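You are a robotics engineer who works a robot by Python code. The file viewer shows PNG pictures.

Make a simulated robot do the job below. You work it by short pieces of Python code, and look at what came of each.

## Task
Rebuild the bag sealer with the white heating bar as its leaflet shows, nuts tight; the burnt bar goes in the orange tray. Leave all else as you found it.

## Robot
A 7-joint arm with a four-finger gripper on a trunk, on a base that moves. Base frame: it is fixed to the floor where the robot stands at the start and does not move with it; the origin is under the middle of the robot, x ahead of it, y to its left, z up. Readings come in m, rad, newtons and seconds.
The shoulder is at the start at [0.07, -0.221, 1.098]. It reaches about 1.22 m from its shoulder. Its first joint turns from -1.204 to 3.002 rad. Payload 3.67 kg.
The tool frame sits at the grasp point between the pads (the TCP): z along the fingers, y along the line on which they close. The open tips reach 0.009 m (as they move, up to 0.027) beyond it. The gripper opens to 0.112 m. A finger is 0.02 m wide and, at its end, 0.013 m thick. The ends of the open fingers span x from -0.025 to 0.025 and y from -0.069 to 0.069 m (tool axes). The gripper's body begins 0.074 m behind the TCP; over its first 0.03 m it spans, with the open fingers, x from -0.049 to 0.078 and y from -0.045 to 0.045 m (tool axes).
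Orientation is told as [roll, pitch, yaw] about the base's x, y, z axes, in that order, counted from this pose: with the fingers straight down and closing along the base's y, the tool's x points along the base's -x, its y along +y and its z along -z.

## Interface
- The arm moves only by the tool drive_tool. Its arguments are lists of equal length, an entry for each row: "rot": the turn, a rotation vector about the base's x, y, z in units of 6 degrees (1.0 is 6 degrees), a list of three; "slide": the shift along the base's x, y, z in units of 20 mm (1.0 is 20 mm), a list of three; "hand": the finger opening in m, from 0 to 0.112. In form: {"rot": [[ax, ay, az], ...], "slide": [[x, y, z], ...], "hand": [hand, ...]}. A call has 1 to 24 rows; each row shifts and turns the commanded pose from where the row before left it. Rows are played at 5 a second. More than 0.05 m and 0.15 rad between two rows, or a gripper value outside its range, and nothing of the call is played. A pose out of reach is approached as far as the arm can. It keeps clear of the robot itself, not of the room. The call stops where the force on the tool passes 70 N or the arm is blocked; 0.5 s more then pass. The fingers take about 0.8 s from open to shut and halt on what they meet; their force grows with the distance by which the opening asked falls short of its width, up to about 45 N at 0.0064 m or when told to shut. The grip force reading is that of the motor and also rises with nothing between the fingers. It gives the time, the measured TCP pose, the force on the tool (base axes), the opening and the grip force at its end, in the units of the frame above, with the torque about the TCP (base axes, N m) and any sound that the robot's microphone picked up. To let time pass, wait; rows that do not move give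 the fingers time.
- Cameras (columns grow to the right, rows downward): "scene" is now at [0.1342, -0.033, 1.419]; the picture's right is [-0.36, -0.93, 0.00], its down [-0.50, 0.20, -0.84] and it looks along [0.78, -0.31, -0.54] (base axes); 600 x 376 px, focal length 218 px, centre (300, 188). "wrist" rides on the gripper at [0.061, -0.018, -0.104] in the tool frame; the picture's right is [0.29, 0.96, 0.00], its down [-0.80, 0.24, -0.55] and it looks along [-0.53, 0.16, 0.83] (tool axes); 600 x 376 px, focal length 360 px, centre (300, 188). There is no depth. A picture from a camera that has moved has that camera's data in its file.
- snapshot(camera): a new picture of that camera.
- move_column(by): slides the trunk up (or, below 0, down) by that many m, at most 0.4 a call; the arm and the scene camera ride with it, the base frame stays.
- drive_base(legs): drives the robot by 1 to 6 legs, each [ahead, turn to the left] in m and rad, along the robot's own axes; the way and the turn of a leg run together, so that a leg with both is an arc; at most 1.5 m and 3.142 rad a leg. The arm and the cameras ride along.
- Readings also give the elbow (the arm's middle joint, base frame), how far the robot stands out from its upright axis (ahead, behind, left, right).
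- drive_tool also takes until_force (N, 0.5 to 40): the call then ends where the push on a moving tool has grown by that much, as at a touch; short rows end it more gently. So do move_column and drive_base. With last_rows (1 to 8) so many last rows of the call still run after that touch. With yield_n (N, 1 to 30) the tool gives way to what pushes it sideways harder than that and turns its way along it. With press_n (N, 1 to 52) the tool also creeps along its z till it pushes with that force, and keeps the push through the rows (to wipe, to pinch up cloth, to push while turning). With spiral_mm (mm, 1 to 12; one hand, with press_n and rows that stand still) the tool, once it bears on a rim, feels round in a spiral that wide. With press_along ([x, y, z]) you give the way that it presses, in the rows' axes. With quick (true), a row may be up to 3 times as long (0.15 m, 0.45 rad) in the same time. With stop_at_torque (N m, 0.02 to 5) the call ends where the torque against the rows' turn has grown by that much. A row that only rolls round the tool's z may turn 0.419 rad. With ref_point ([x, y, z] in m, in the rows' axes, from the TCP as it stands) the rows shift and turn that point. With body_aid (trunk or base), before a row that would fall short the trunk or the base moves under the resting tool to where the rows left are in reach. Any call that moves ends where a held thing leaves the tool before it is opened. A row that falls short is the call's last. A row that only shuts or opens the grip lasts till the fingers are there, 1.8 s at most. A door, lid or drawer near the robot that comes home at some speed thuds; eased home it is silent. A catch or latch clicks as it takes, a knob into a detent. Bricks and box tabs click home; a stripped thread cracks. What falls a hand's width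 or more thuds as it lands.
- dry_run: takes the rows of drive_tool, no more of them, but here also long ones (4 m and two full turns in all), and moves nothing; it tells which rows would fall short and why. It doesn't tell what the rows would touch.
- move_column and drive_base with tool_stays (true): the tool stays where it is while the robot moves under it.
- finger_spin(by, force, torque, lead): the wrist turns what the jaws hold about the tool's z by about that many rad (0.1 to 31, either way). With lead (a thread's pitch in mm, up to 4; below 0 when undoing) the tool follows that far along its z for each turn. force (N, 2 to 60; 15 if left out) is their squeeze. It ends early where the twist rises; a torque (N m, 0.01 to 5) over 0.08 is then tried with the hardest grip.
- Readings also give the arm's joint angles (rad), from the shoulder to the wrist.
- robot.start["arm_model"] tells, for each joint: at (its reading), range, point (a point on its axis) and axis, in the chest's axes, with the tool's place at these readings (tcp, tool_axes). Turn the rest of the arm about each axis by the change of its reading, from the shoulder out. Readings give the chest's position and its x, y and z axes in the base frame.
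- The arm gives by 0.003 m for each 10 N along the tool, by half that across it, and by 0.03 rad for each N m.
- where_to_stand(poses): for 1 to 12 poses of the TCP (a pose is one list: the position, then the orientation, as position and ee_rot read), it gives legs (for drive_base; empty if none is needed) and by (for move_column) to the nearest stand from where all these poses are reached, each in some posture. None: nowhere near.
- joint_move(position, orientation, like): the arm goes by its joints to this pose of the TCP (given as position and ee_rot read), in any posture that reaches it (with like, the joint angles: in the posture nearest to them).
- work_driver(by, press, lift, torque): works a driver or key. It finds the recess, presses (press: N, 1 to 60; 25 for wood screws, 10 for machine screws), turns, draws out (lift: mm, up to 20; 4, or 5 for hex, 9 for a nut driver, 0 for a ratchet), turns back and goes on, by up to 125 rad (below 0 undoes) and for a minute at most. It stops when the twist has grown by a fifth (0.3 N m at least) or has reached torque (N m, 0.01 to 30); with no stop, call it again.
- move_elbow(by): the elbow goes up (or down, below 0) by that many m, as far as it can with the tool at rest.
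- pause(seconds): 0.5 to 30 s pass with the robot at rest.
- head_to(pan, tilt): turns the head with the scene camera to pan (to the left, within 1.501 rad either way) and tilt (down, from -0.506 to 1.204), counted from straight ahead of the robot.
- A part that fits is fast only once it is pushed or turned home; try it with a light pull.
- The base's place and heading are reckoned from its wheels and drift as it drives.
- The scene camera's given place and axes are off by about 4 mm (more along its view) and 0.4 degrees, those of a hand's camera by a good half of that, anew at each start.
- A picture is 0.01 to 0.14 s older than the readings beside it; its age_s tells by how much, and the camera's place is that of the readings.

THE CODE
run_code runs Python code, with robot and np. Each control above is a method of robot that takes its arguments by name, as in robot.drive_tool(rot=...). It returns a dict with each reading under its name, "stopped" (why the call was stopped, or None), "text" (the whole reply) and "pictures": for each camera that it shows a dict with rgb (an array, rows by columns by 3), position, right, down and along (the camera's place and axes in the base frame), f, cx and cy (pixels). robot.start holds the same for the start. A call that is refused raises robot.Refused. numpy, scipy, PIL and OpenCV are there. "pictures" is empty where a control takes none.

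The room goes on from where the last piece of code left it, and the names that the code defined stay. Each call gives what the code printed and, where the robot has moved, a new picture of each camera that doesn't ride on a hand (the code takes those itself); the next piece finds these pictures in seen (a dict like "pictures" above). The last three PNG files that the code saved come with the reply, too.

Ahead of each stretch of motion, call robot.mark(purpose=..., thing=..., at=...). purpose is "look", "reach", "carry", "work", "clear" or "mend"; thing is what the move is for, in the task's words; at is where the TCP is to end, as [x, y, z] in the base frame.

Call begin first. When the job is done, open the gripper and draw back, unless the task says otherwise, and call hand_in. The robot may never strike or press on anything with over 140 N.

Request:
begin()

```text
The code runs in /workdir/runs/start0.
time: 0.0
position: [0.4948, 0.2129, 1.0925]
ee_rot: [0.001, 0.0, -0.001]
force: [0.6, 0.5, 0.2]
ft_torque: [0.01, 0.02, 0.02]
grip_width: 0.1119
gripper_force: 0.1
joint angles: [2.794, -0.133, 0.867, 1.894, -0.225, -0.934, 0.997]
elbow: [0.2667, -0.1242, 1.5715]
trunk travel left (down, up): [-0.546, 0.294]
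robot x, y, heading: [-0.0021, -0.0007, -0.001]
stands out: [0.56, 0.28, 0.3, 0.3]
chest position: [-0.0, -0.0006, 1.0981]
chest axes: [[1.0, 0.0, -0.0001], [0.0, 1.0, 0.0001], [0.0001, -0.0001, 1.0]]
head pan, tilt: [-0.374, 0.572]
at 0 s; pictures: scene
```

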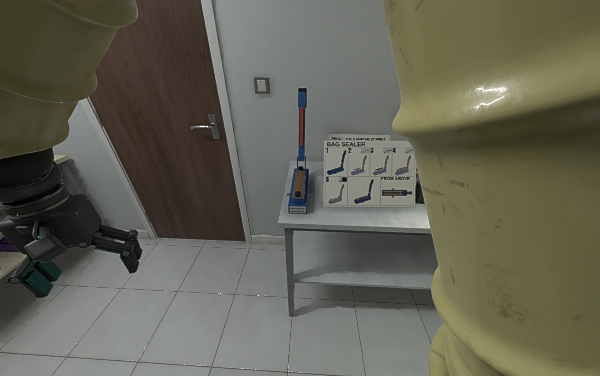

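```python
from PIL import Image
s=robot.start
print({k:v for k,v in s.items() if k not in('pictures','text')})
for k,p in s['pictures'].items():
    print(k,{a:b for a,b in p.items() if a!='rgb'})
def save(p,name,box=None,sc=2):
    im=Image.fromarray(np.asarray(p['rgb'] if isinstance(p,dict) else p).astype(np.uint8))
    if box: im=im.crop(box)
    im=im.resize((int(im.width*sc),int(im.height*sc)),Image.BICUBIC); im.save(name)
save(s['pictures']['scene'],'a.png',(270,70,450,250),6)
w=robot.snapshot(camera='wrist')
print(w.keys())
save(w['pictures']['wrist'],'b.png')
```

```text
{'stopped': None, 'time': 0.0, 'position': [0.4948, 0.2129, 1.0925], 'ee_rot': [0.001, 0.0, -0.001], 'force': [0.6, 0.5, 0.2], 'ft_torque': [0.01, 0.02, 0.02], 'grip_width': 0.1119, 'gripper_force': 0.1, 'joint angles': [2.794, -0.133, 0.867, 1.894, -0.225, -0.934, 0.997], 'elbow': [0.2667, -0.1242, 1.5715], 'trunk travel left (down, up)': [-0.546, 0.294], 'robot x, y, heading': [-0.0021, -0.0007, -0.001], 'stands out': [0.56, 0.28, 0.3, 0.3], 'chest position': [-0.0, -0.0006, 1.0981], 'chest axes': [[1.0, 0.0, -0.0001], [0.0, 1.0, 0.0001], [0.0001, -0.0001, 1.0]], 'head pan, tilt': [-0.374, 0.572], 'arm_model': {'at': [2.79427, -0.13282, 0.86743, 1.89403, -0.22462, -0.93375, 0.99606], 'range': [[-1.15192, 2.96706], [-0.40143, 2.56563], [-2.56563, 2.56563], [0.03491, 2.51327], [-2.86234, 2.86234], [-2.00713, 2.00713], [-3.00197, 3.00197]], 'point': [[0.0699, -0.1361, 0.0001], [0.0699, -0.2214, 0.0001], [0.1225, -0.2007, 0.1455], [0.2662, -0.1249, 0.4733], [0.3517, -0.0079, 0.4106], [0.4943, 0.2124, 0.2165], [0.4943, 0.2124, 0.1615]], 'axis': [[0.0, -1.0, 0.0001], [0.9404, 0.0, -0.3402], [0.3372, 0.1325, 0.9321], [-0.7463, 0.6411, 0.1789], [0.4371, 0.6747, -0.5947], [0.8394, -0.5436, 0.0002], [0.0002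, 0.0, -1.0]], 'slides': [False, False, False, False, False, False, False], 'tcp': [0.4944, 0.2124, -0.005], 'tool_axes': [[-1.0, -0.0001, -0.0002], [-0.0001, 1.0, 0.0], [0.0002, 0.0, -1.0]]}}
scene {'position': array([ 0.1342, -0.033 ,  1.419 ]), 'right': array([-0.3647, -0.9311,  0.    ]), 'down': array([-0.5039,  0.1974, -0.8409]), 'along': array([ 0.783 , -0.3066, -0.5412]), 'f': 218.2, 'cx': 300.0, 'cy': 188.0, 'age_s': 0.024}
wrist {'position': array([0.4338, 0.194 , 1.1958]), 'right': array([-2.885e-01,  9.575e-01, -2.000e-04]), 'down': array([0.7969, 0.2402, 0.5542]), 'along': array([ 0.5308,  0.1597, -0.8323]), 'f': 359.9, 'cx': 300.0, 'cy': 188.0, 'age_s': 0.027}
dict_keys(['stopped', 'text', 'taken', 'pictures'])
at 0 s; pictures: a.png, b.png
```

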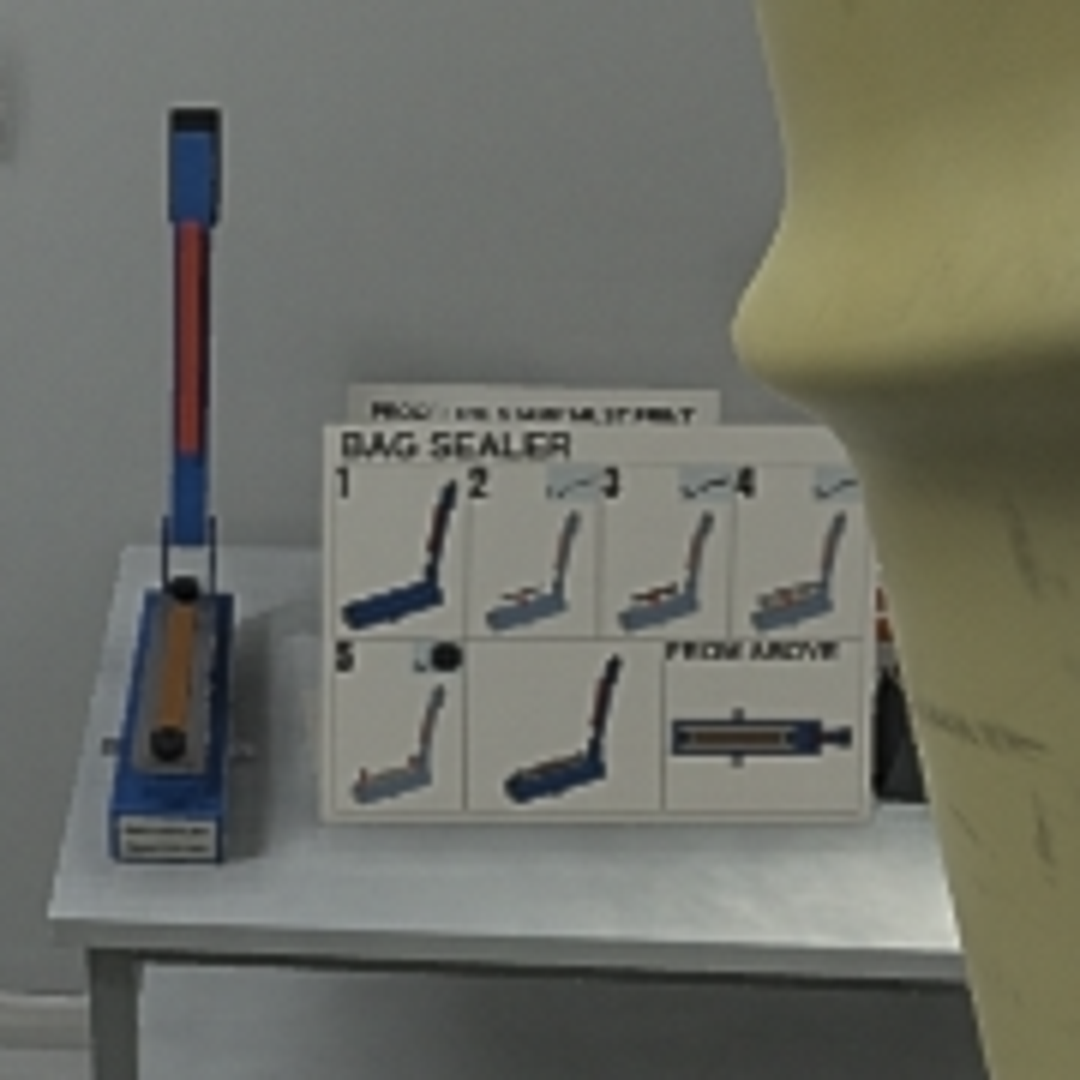

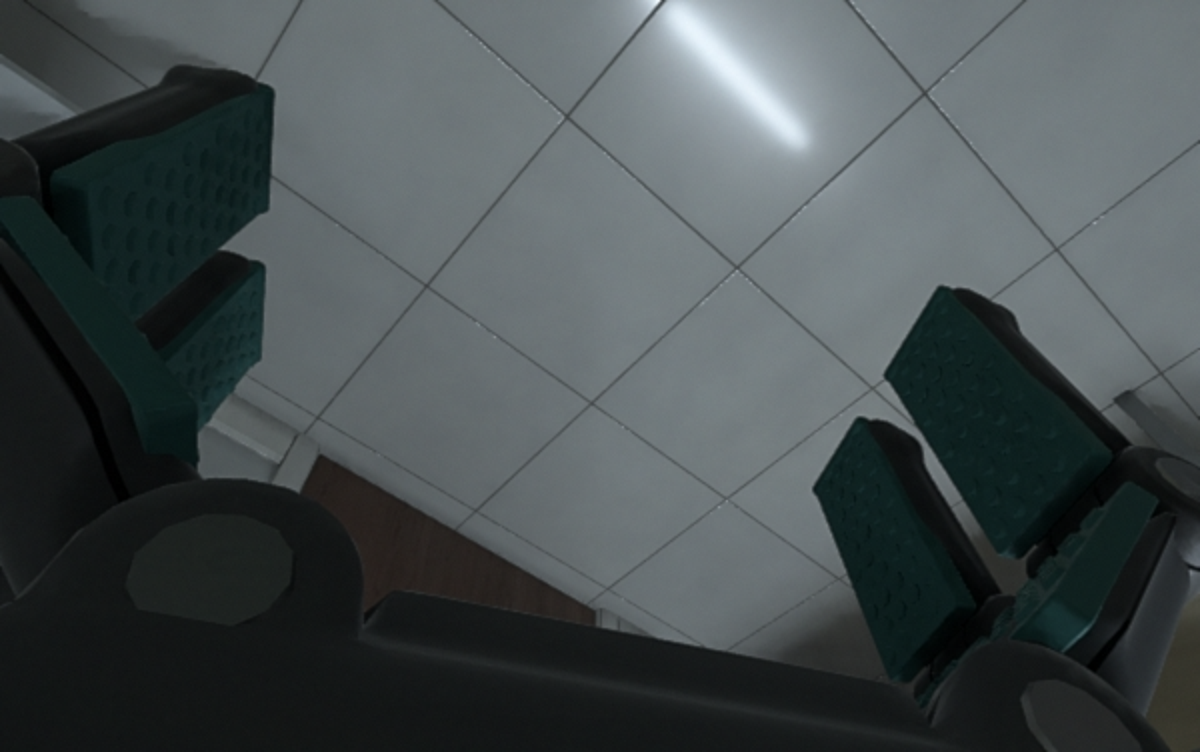

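```python
from scipy.spatial.transform import Rotation as Rot
def ray(p,u,v):
    d=np.array(p['along'])+np.array(p['right'])*(u-p['cx'])/p['f']+np.array(p['down'])*(v-p['cy'])/p['f']
    return np.array(p['position']),d/np.linalg.norm(d)
def onz(p,u,v,z):
    o,d=ray(p,u,v); return o+d*(z-o[2])/d[2]
def proj(p,X):
    d=np.array(X)-np.array(p['position']); z=d@np.array(p['along'])
    return np.stack([p['cx']+p['f']*(d@np.array(p['right']))/z,p['cy']+p['f']*(d@np.array(p['down']))/z],-1)
P0=s['pictures']['scene']
print('leg',onz(P0,291,316,0))
print('wall',onz(P0,250,244,0),onz(P0,283,246,0),onz(P0,160,238,0))
for z in (0.7,0.75,0.8,0.85,0.9):
    print(z,[onz(P0,*uv,z).round(3) for uv in [(278.3,222.5),(429,228),(290.5,161),(298,213.5),(324,207),(415,207)]])
save(P0,'a.png',None,2.5)
```

```text
leg [ 0.82340232 -0.2420421   0.        ]
wall [ 1.51614833e+00 -1.12813007e-01  2.22044605e-16] [ 1.39130246e+00 -3.69948596e-01 -2.22044605e-16] [1.87733471 0.61674359 0.        ]
0.7 [array([ 0.923, -0.228,  0.7  ]), array([ 0.625, -0.882,  0.7  ]), array([ 1.551, -0.511,  0.7  ]), array([ 0.952, -0.342,  0.7  ]), array([ 0.952, -0.492,  0.7  ]), array([ 0.774, -0.946,  0.7  ])]
0.75 [array([ 0.868, -0.214,  0.75 ]), array([ 0.591, -0.823,  0.75 ]), array([ 1.452, -0.478,  0.75 ]), array([ 0.895, -0.321,  0.75 ]), array([ 0.895, -0.46 ,  0.75 ]), array([ 0.73 , -0.882,  0.75 ])]
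0.8 [array([ 0.813, -0.201,  0.8  ]), array([ 0.557, -0.764,  0.8  ]), array([ 1.354, -0.444,  0.8  ]), array([ 0.838, -0.299,  0.8  ]), array([ 0.838, -0.428,  0.8  ]), array([ 0.685, -0.819,  0.8  ])]
0.85 [array([ 0.758, -0.187,  0.85 ]), array([ 0.523, -0.705,  0.85 ]), array([ 1.255, -0.411,  0.85 ]), array([ 0.781, -0.278,  0.85 ]), array([ 0.782, -0.396,  0.85 ]), array([ 0.641, -0.755,  0.85 ])]
0.9 [array([ 0.704, -0.174,  0.9  ]), array([ 0.489, -0.646,  0.9  ]), array([ 1.157, -0.378,  0.9  ]), array([ 0.725, -0.256,  0.9  ]), array([ 0.725, -0.364,  0.9  ]), array([ 0.596, -0.692,  0.9  ])]
at 0 s; pictures: a.png
```

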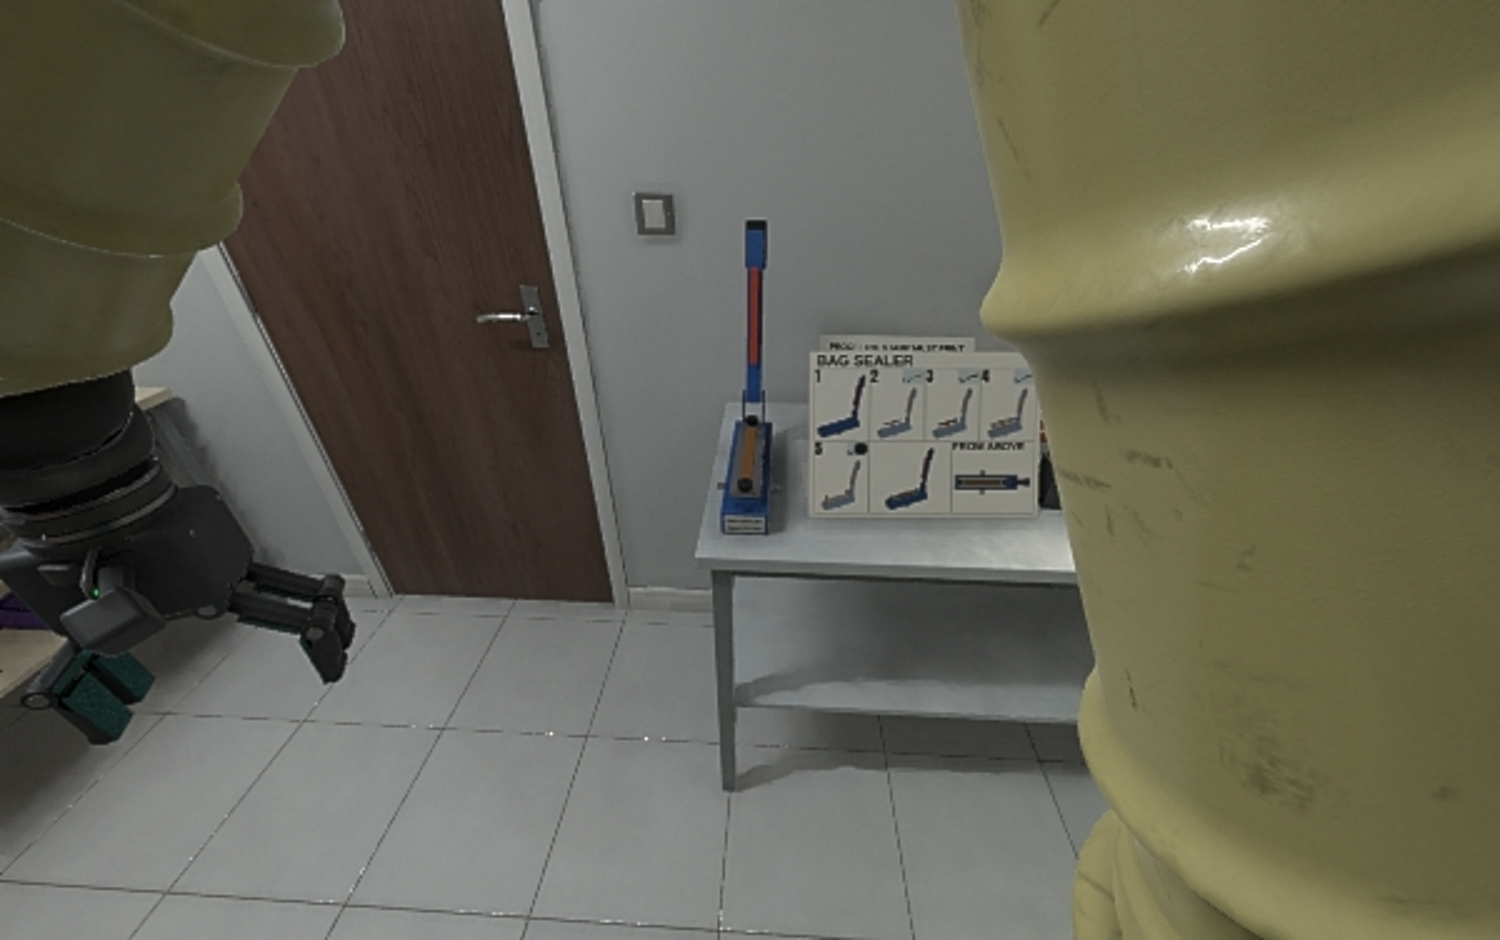

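```python
robot.mark(purpose="look",thing="orange tray and white heating bar",at=s['position'])
r=robot.head_to(pan=-1.25,tilt=0.55)
print(r['text'])
P1=robot.snapshot(camera='scene')['pictures']['scene']
print({a:b for a,b in P1.items() if a!='rgb'})
save(P1,'a.png',None,2.5)
```

```text
time: 1.6
position: [0.4947, 0.2129, 1.0925]
ee_rot: [0.001, 0.0, -0.001]
force: [-0.3, 1.1, 1.0]
ft_torque: [-0.04, 0.0, 0.01]
grip_width: 0.1119
gripper_force: 0.0
joint angles: [2.794, -0.133, 0.867, 1.894, -0.225, -0.934, 0.997]
elbow: [0.2667, -0.1242, 1.5715]
trunk travel left (down, up): [-0.546, 0.294]
robot x, y, heading: [-0.0021, -0.0007, -0.001]
stands out: [0.56, 0.28, 0.3, 0.3]
chest position: [-0.0, -0.0006, 1.0981]
chest axes: [[1.0, 0.0, -0.0001], [0.0, 1.0, 0.0001], [0.0001, -0.0001, 1.0]]
head pan, tilt: [-1.248, 0.548]
{'position': array([ 0.079 , -0.0863,  1.4212]), 'right': array([-9.484e-01, -3.170e-01,  1.000e-04]), 'down': array([-0.1653,  0.4943, -0.8535]), 'along': array([ 0.2705, -0.8095, -0.5212]), 'f': 218.2, 'cx': 300.0, 'cy': 188.0, 'age_s': 0.038}
at 2 s; pictures: scene, a.png
```

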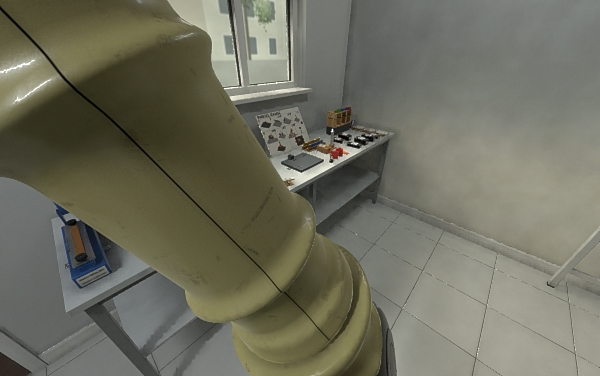

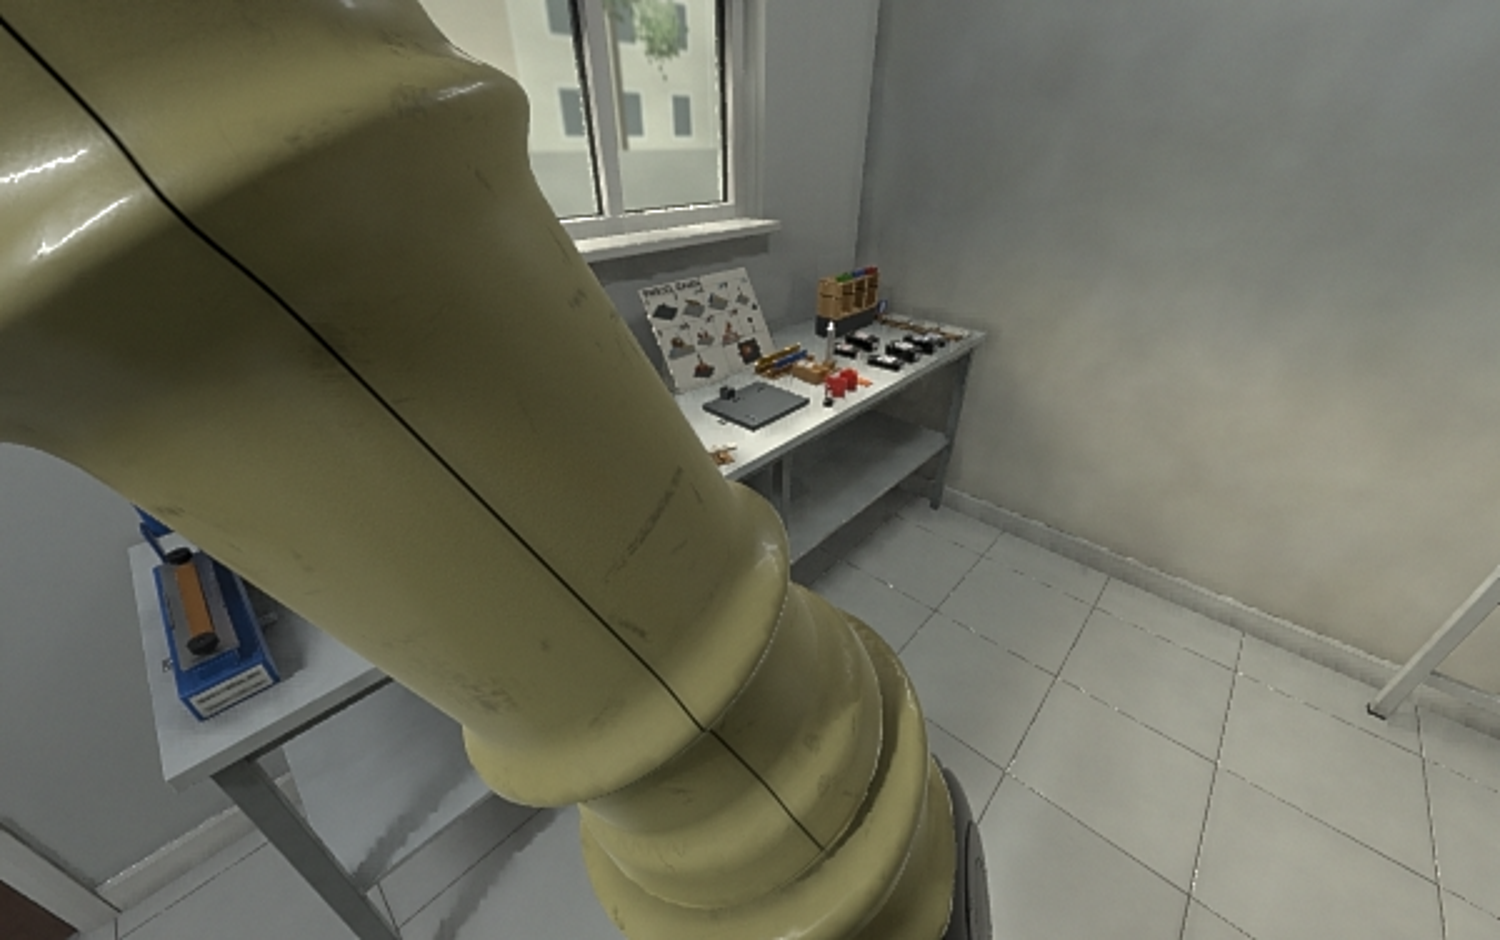

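```python
print([onz(P1,*uv,0.8).round(3) for uv in [(66,313),(155,267),(289,189),(395,134)]])
robot.mark(purpose="reach",thing="bag sealer",at=[0.54,-0.01,1.09])
r=robot.drive_base(legs=[[0,-0.427]])
print(r['text'])
r=robot.head_to(pan=-0.3,tilt=0.55)
P2=robot.snapshot(camera='scene')['pictures']['scene']
print({a:b for a,b in P2.items() if a!='rgb'})
save(P2,'a.png',(180,70,480,290),5)
```

```text
[array([ 0.812, -0.201,  0.8  ]), array([ 0.708, -0.4  ,  0.8  ]), array([ 0.455, -1.022,  0.8  ]), array([-0.124, -2.231,  0.8  ])]
time: 3.3
position: [0.5395, -0.006, 1.0926]
ee_rot: [0.0, 0.001, -0.415]
force: [0.1, 1.0, 0.7]
ft_torque: [0.01, 0.04, 0.01]
grip_width: 0.1119
gripper_force: 0.1
joint angles: [2.794, -0.133, 0.867, 1.894, -0.223, -0.934, 0.995]
elbow: [0.1926, -0.2214, 1.5731]
trunk travel left (down, up): [-0.546, 0.294]
robot x, y, heading: [0.0029, -0.0019, -0.416]
stands out: [0.56, 0.28, 0.3, 0.3]
chest position: [0.0001, -0.0003, 1.0981]
chest axes: [[0.9149, -0.4036, -0.0001], [0.4036, 0.9149, -0.0003], [0.0002, 0.0002, 1.0]]
head pan, tilt: [-1.248, 0.548]
{'position': array([ 0.1146, -0.0798,  1.4212]), 'right': array([-0.655 , -0.7556,  0.    ]), 'down': array([-0.3938,  0.3414, -0.8535]), 'along': array([ 0.6449, -0.559 , -0.5212]), 'f': 218.2, 'cx': 300.0, 'cy': 188.0, 'age_s': 0.055}
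at 5 s; pictures: scene, a.png
```

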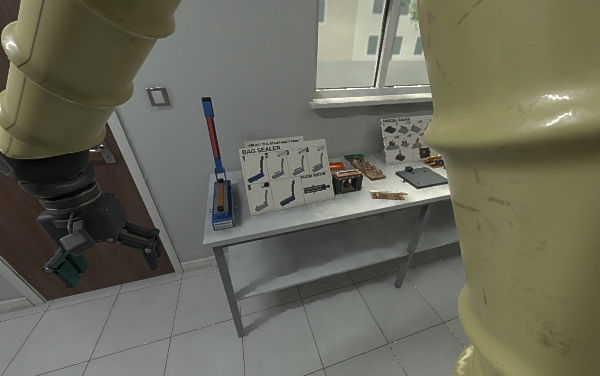

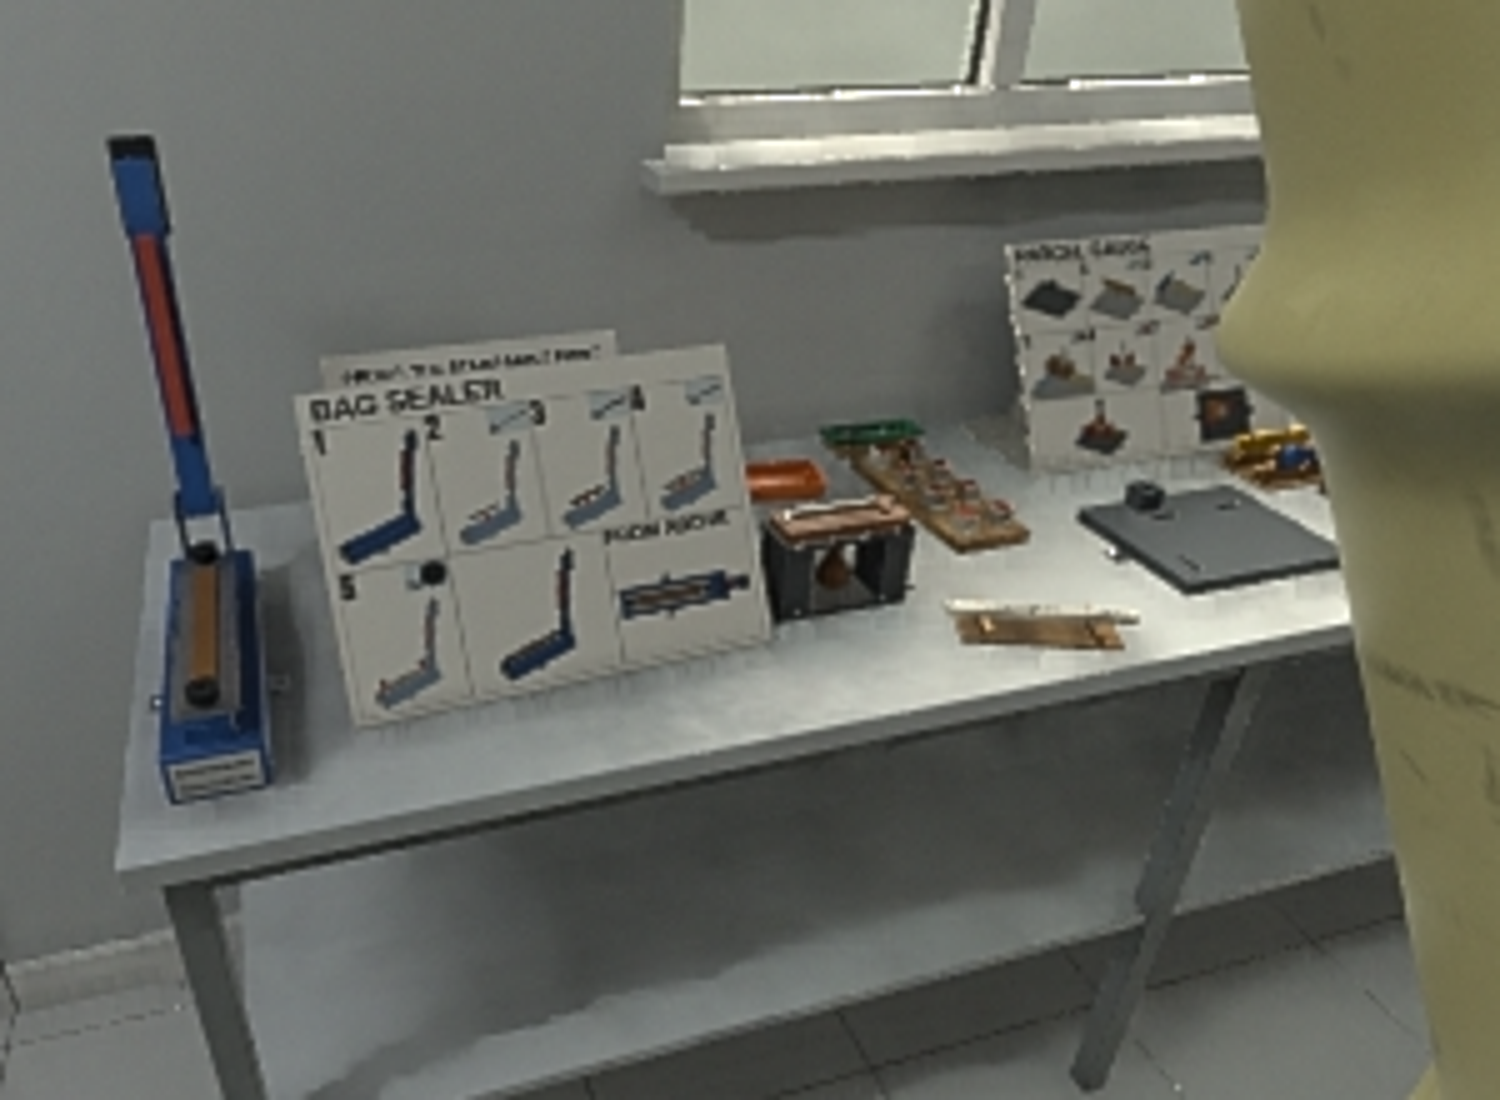

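```python
H=-0.43
RB=Rot.from_euler('z',H).as_matrix()
def toB(X): return (RB.T@np.array(X).T).T
def toW(X): return (RB@np.array(X).T).T
def zp(u,v): return (180+u/5,70+v/5)
for n,(u,v,z) in dict(corner=(117,868,.8),sealFL=(168,803,.8),sealFR=(272,785,.8),nut1=(202,690,.89),nut2=(203,552,.89),leafL=(358,727,.8),leafR=(773,642,.8),trayR=(825,497,.8),boxL=(778,622,.8),boxR=(908,600,.8),barL=(945,605,.83),barR=(1140,618,.83),restL=(962,645,.8),restR=(1125,650,.8),backL=(150,520,.8)).items():
    print(n,toB(onz(P2,*zp(u,v),z)).round(3))
save(P2,'a.png',(235,130,345,220),12)
save(P2,'b.png',(320,145,420,210),12)
```

```text
corner [0.824 0.163 0.8  ]
sealFL [0.889 0.128 0.8  ]
sealFR [0.888 0.045 0.8  ]
nut1 [0.913 0.085 0.89 ]
nut2 [1.152 0.089 0.89 ]
leafL [ 0.947 -0.033  0.8  ]
leafR [ 0.968 -0.45   0.8  ]
trayR [ 1.251 -0.648  0.8  ]
boxL [ 1.   -0.47  0.8 ]
boxR [ 1.001 -0.622  0.8  ]
barL [ 0.94  -0.625  0.83 ]
barR [ 0.864 -0.798  0.83 ]
restL [ 0.909 -0.631  0.8  ]
restR [ 0.856 -0.783  0.8  ]
backL [1.425 0.171 0.8  ]
at 5 s; pictures: a.png, b.png
```

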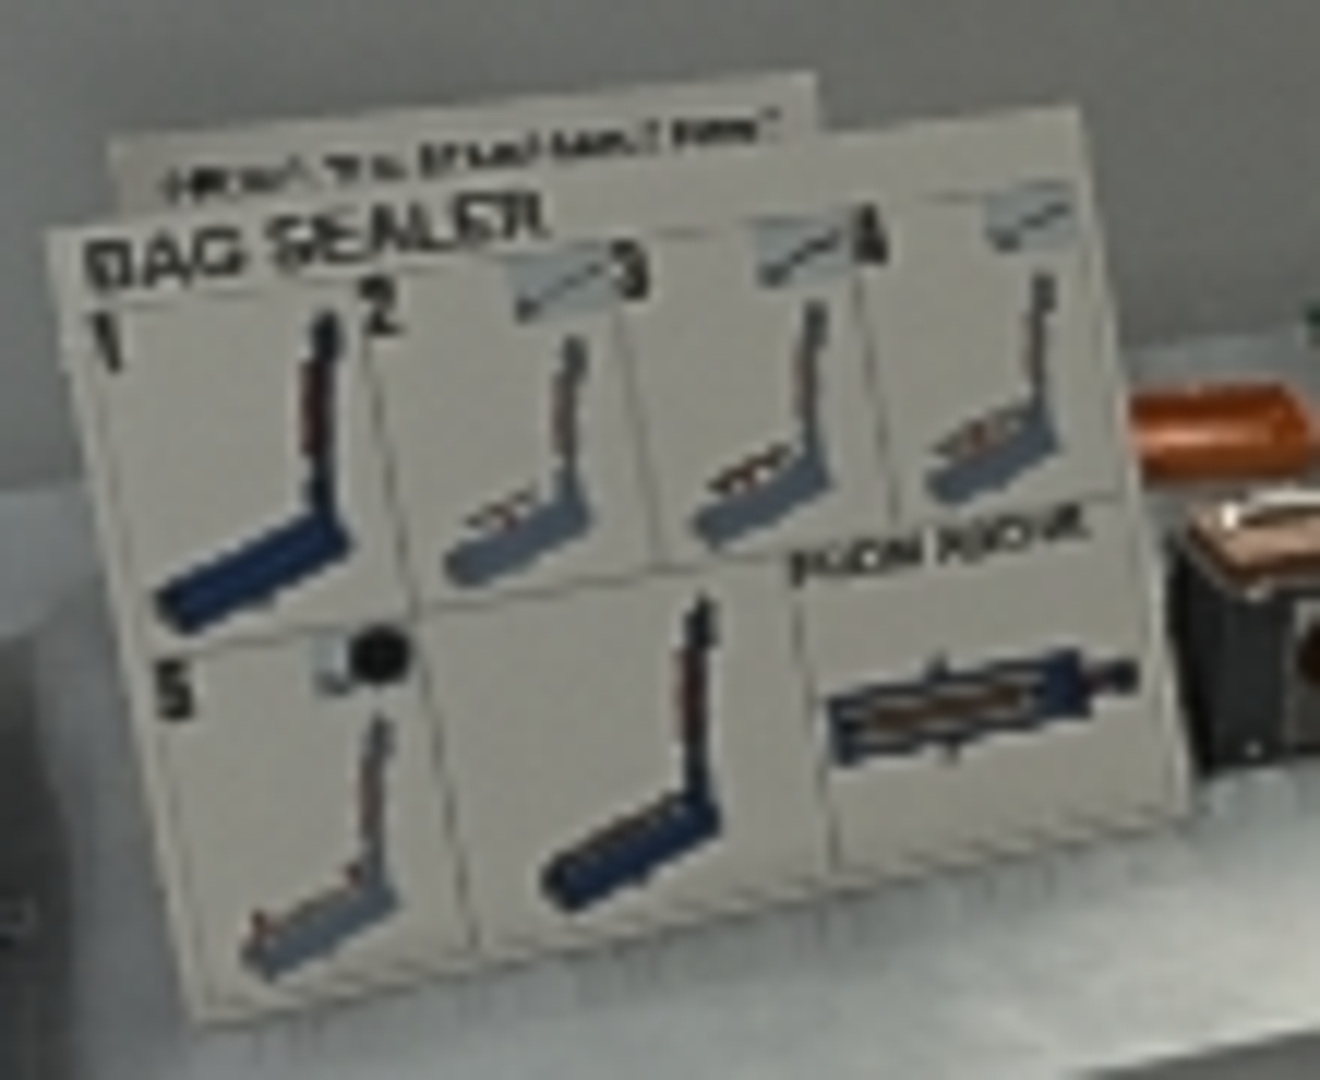

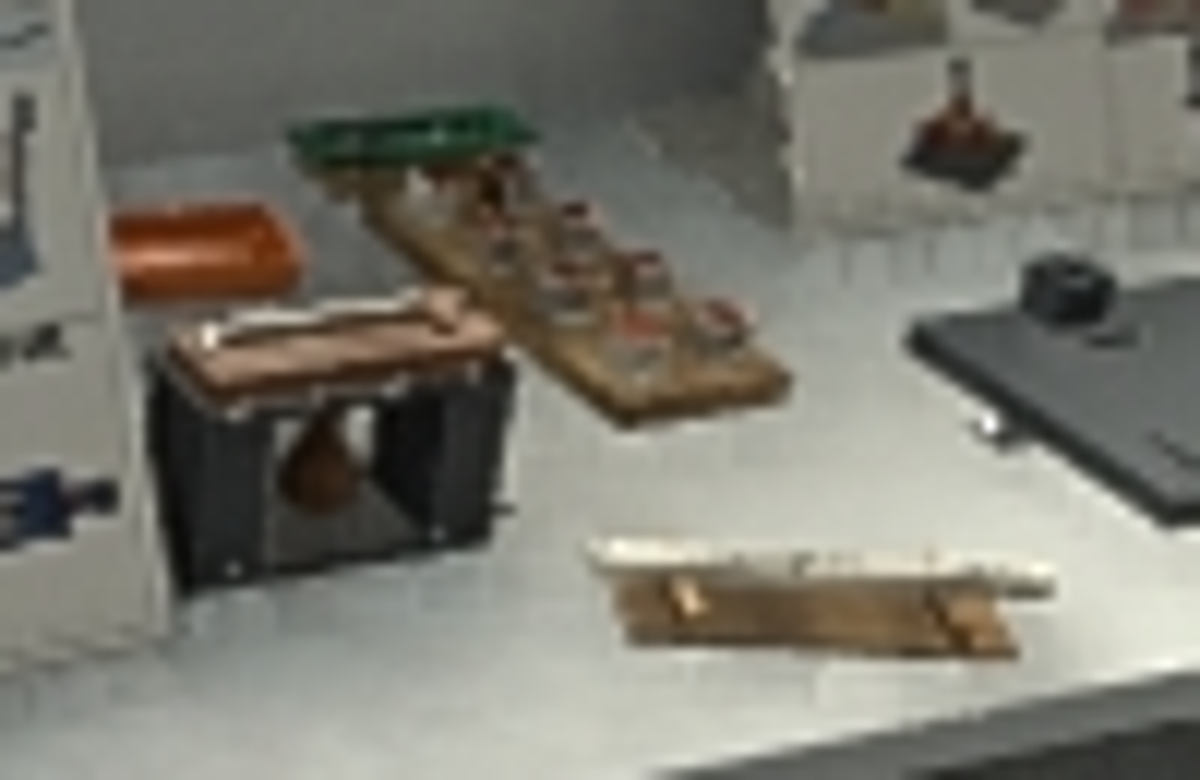

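```python
robot.mark(purpose="reach",thing="bag sealer",at=list(toW([0.915,0.213,1.09])))
r=robot.drive_base(legs=[[0.42,-0.014]])
print(r['text'])
r=robot.head_to(pan=-0.15,tilt=0.7)
P3=robot.snapshot(camera='scene')['pictures']['scene']
W3=robot.snapshot(camera='wrist')['pictures']['wrist']
print({a:b for a,b in P3.items() if a!='rgb'})
save(P3,'a.png',(180,50,480,290),5)
save(W3,'b.png',None,2.5)
```

```text
time: 7.4
position: [0.9203, -0.1801, 1.0909]
ee_rot: [0.0, 0.002, -0.421]
force: [0.5, 0.5, -0.5]
ft_torque: [0.03, -0.01, 0.01]
grip_width: 0.1119
gripper_force: 0.0
joint angles: [2.794, -0.133, 0.867, 1.894, -0.223, -0.935, 0.995]
elbow: [0.5756, -0.3928, 1.5718]
trunk travel left (down, up): [-0.546, 0.294]
robot x, y, heading: [0.3806, -0.168, -0.416]
stands out: [0.563, 0.28, 0.3, 0.3]
chest position: [0.3832, -0.1713, 1.0976]
chest axes: [[0.9126, -0.4088, -0.0015], [0.4088, 0.9126, 0.0], [0.0014, -0.0006, 1.0]]
head pan, tilt: [-0.3, 0.548]
{'position': array([ 0.4989, -0.2375,  1.4078]), 'right': array([-5.400e-01, -8.417e-01, -1.000e-04]), 'down': array([-0.5416,  0.3475, -0.7654]), 'along': array([ 0.6442, -0.4133, -0.6436]), 'f': 218.2, 'cx': 300.0, 'cy': 188.0, 'age_s': 0.054}
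at 8 s; pictures: scene, a.png, b.png
```

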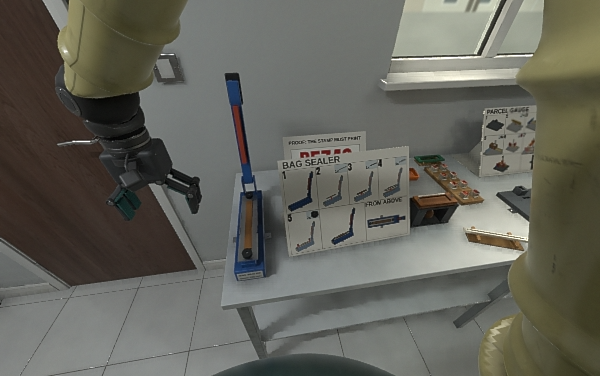

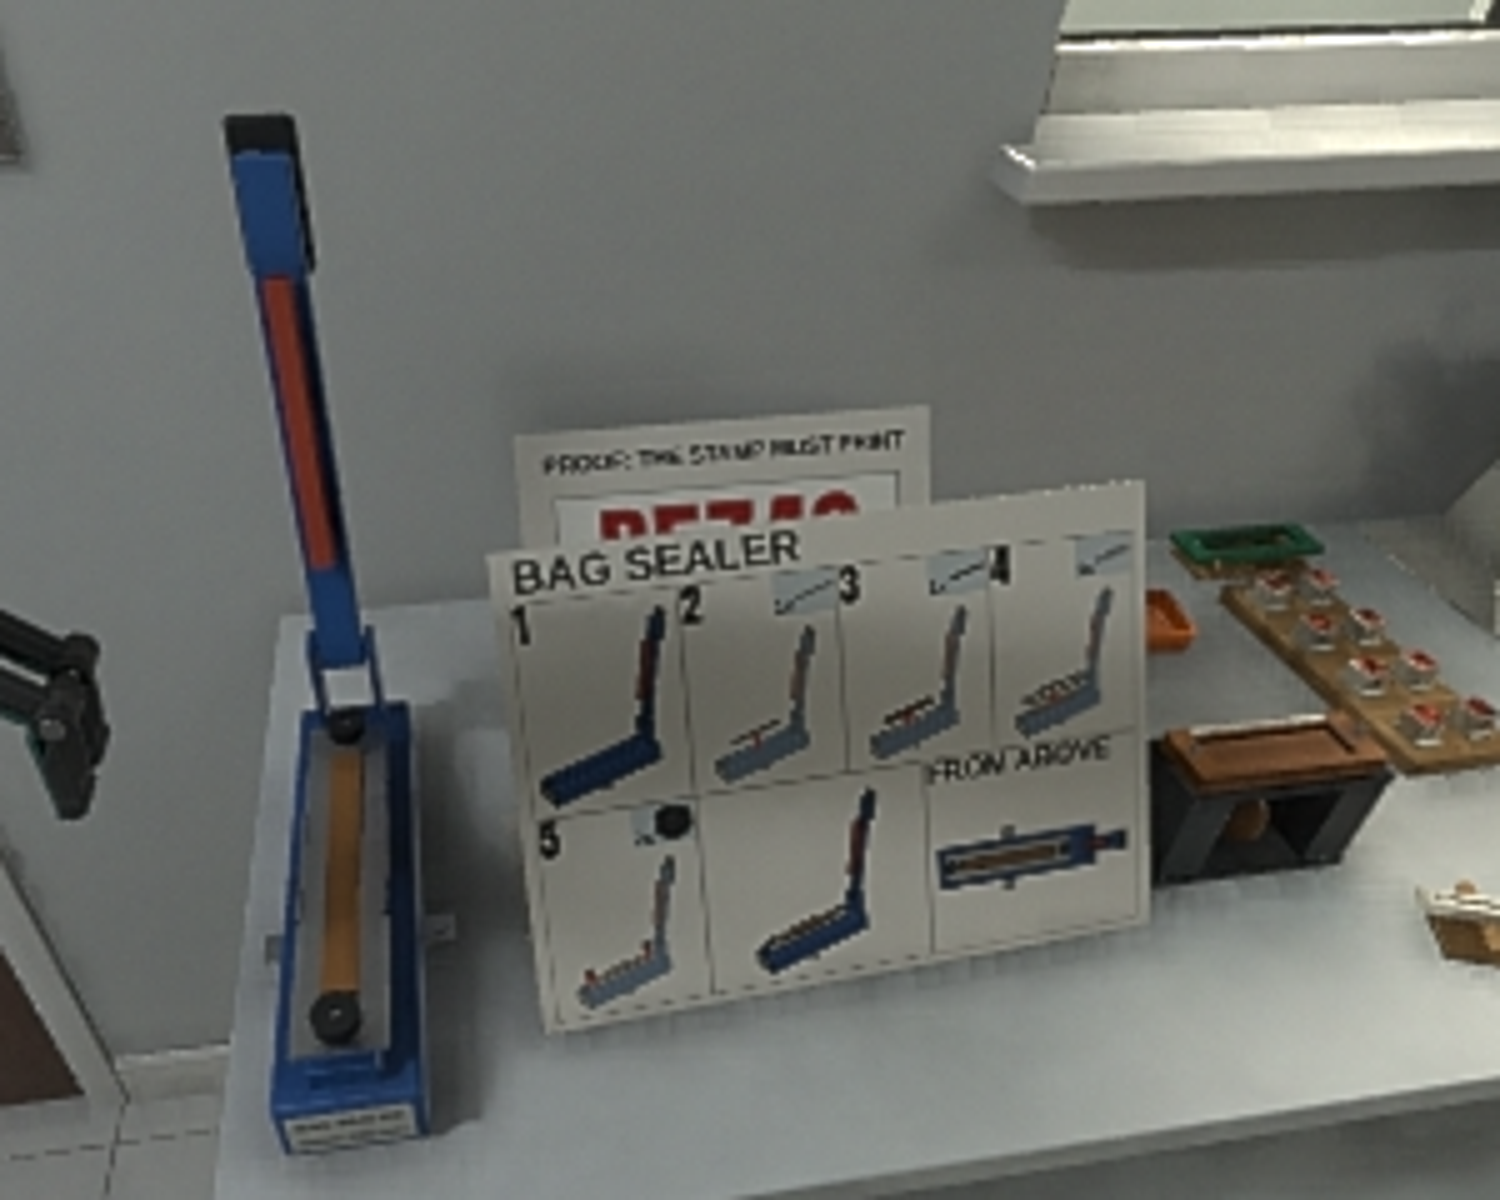

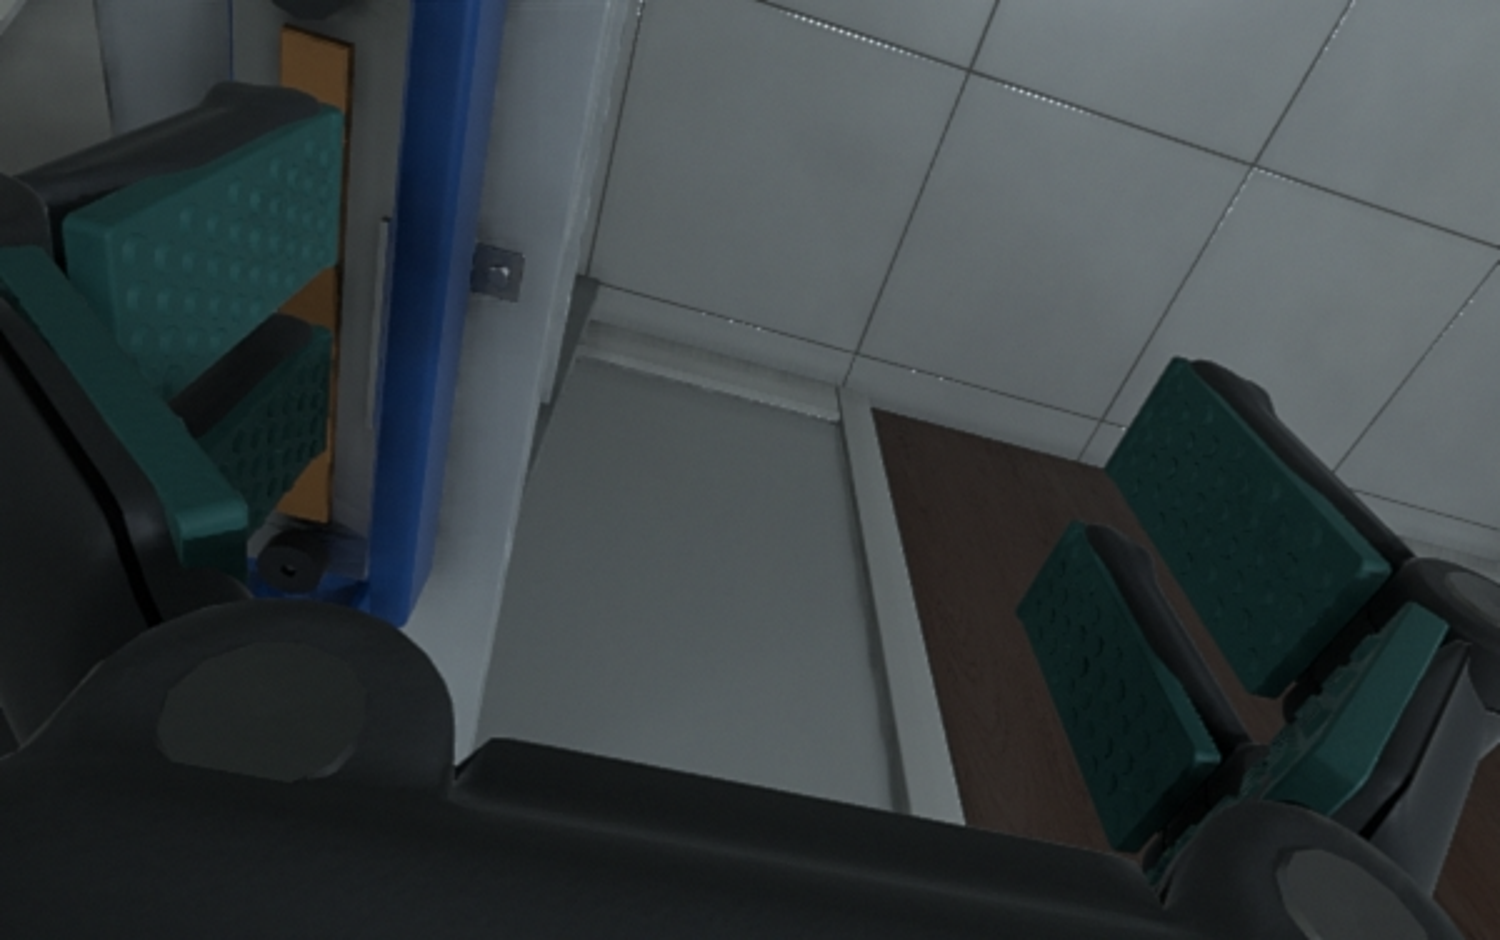

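```python
def tri(obs):
    A=np.zeros((3,3));b=np.zeros(3)
    for p,u,v in obs:
        o,d=ray(p,u,v);M=np.eye(3)-np.outer(d,d);A+=M;b+=M@o
    X=np.linalg.solve(A,b)
    return X,[ (proj(p,X)-[u,v]).round(1).tolist() for p,u,v in obs]
def snap(cam,n=1):
    ps=[robot.snapshot(camera=cam)['pictures'][cam] for i in range(n)]
    p=dict(ps[-1]); p['rgb']=np.mean([q['rgb'].astype(float) for q in ps],0); return p
def save(p,name,box=None,sc=2,gain=1,gamma=1,rot=False):
    a=np.asarray(p['rgb'] if isinstance(p,dict) else p).astype(float)
    a=255*np.clip(a*gain/255,0,1)**gamma
    im=Image.fromarray(a.astype(np.uint8))
    if box: im=im.crop(box)
    im=im.resize((int(im.width*sc),int(im.height*sc)),Image.BICUBIC)
    if rot: im=im.rotate(180)
    im.save(name)
P3=snap('scene',6)
X,e=tri([(P3,180+345/5,50+718/5),(W3,289/2.5,569/2.5),(P2,180+203/5,70+550/5)]);print(toB(X),e)
X,e=tri([(P3,180+335/5,50+1013/5),(P0,270+165/6,70+740/6),(P2,180+201/5,70+688/5),(P1,202/2.5,643/2.5)]);print(toB(X),e)
X,e=tri([(P3,222,305),(P0,278.3,222.8),(P2,180+117/5,70+868/5)]);print(toB(X),e)
for a,b in [((487,552),(295,396)),((1145,480),(724,344)),((548,1035),(358,727)),((1148,925),(773,642)),((258,117),(130,137)),((513,436),(320,356)),((929,405),(614,330))]:
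    X,e=tri([(P3,180+a[0]/5,50+a[1]/5),(P2,*zp(*b))]);print(toB(X).round(3),e)
save(P3,'a.png',(275,140,415,260),10,1.4)
save(P3,'b.png',(220,170,285,290),10,1.6)
```

```text
[1.14789922 0.087984   0.89652851] [[0.5, 0.2], [1.6, -0.6], [-0.1, -0.4]]
[0.90718851 0.08212733 0.89545543] [[1.6, -0.0], [-0.4, -0.3], [0.8, 0.1], [-2.3, 0.9]]
[0.81905133 0.15944588 0.80350954] [[0.7, 0.2], [-0.9, -0.3], [0.6, 0.0]]
[ 1.087 -0.02   1.066] [[0.7, -0.1], [-0.4, 0.1]]
[ 1.117 -0.439  1.063] [[0.2, -0.1], [-0.1, 0.1]]
[ 0.932 -0.031  0.811] [[0.6, -0.1], [-0.4, 0.1]]
[ 0.966 -0.449  0.8  ] [[0.2, -0.1], [-0.1, 0.1]]
[1.234 0.085 1.262] [[0.4, 0.2], [-0.3, -0.1]]
[ 1.312 -0.051  1.023] [[0.6, -0.1], [-0.4, 0.1]]
[ 1.345 -0.394  1.01 ] [[0.2, -0.1], [-0.1, 0.1]]
at 8 s; pictures: a.png, b.png
```

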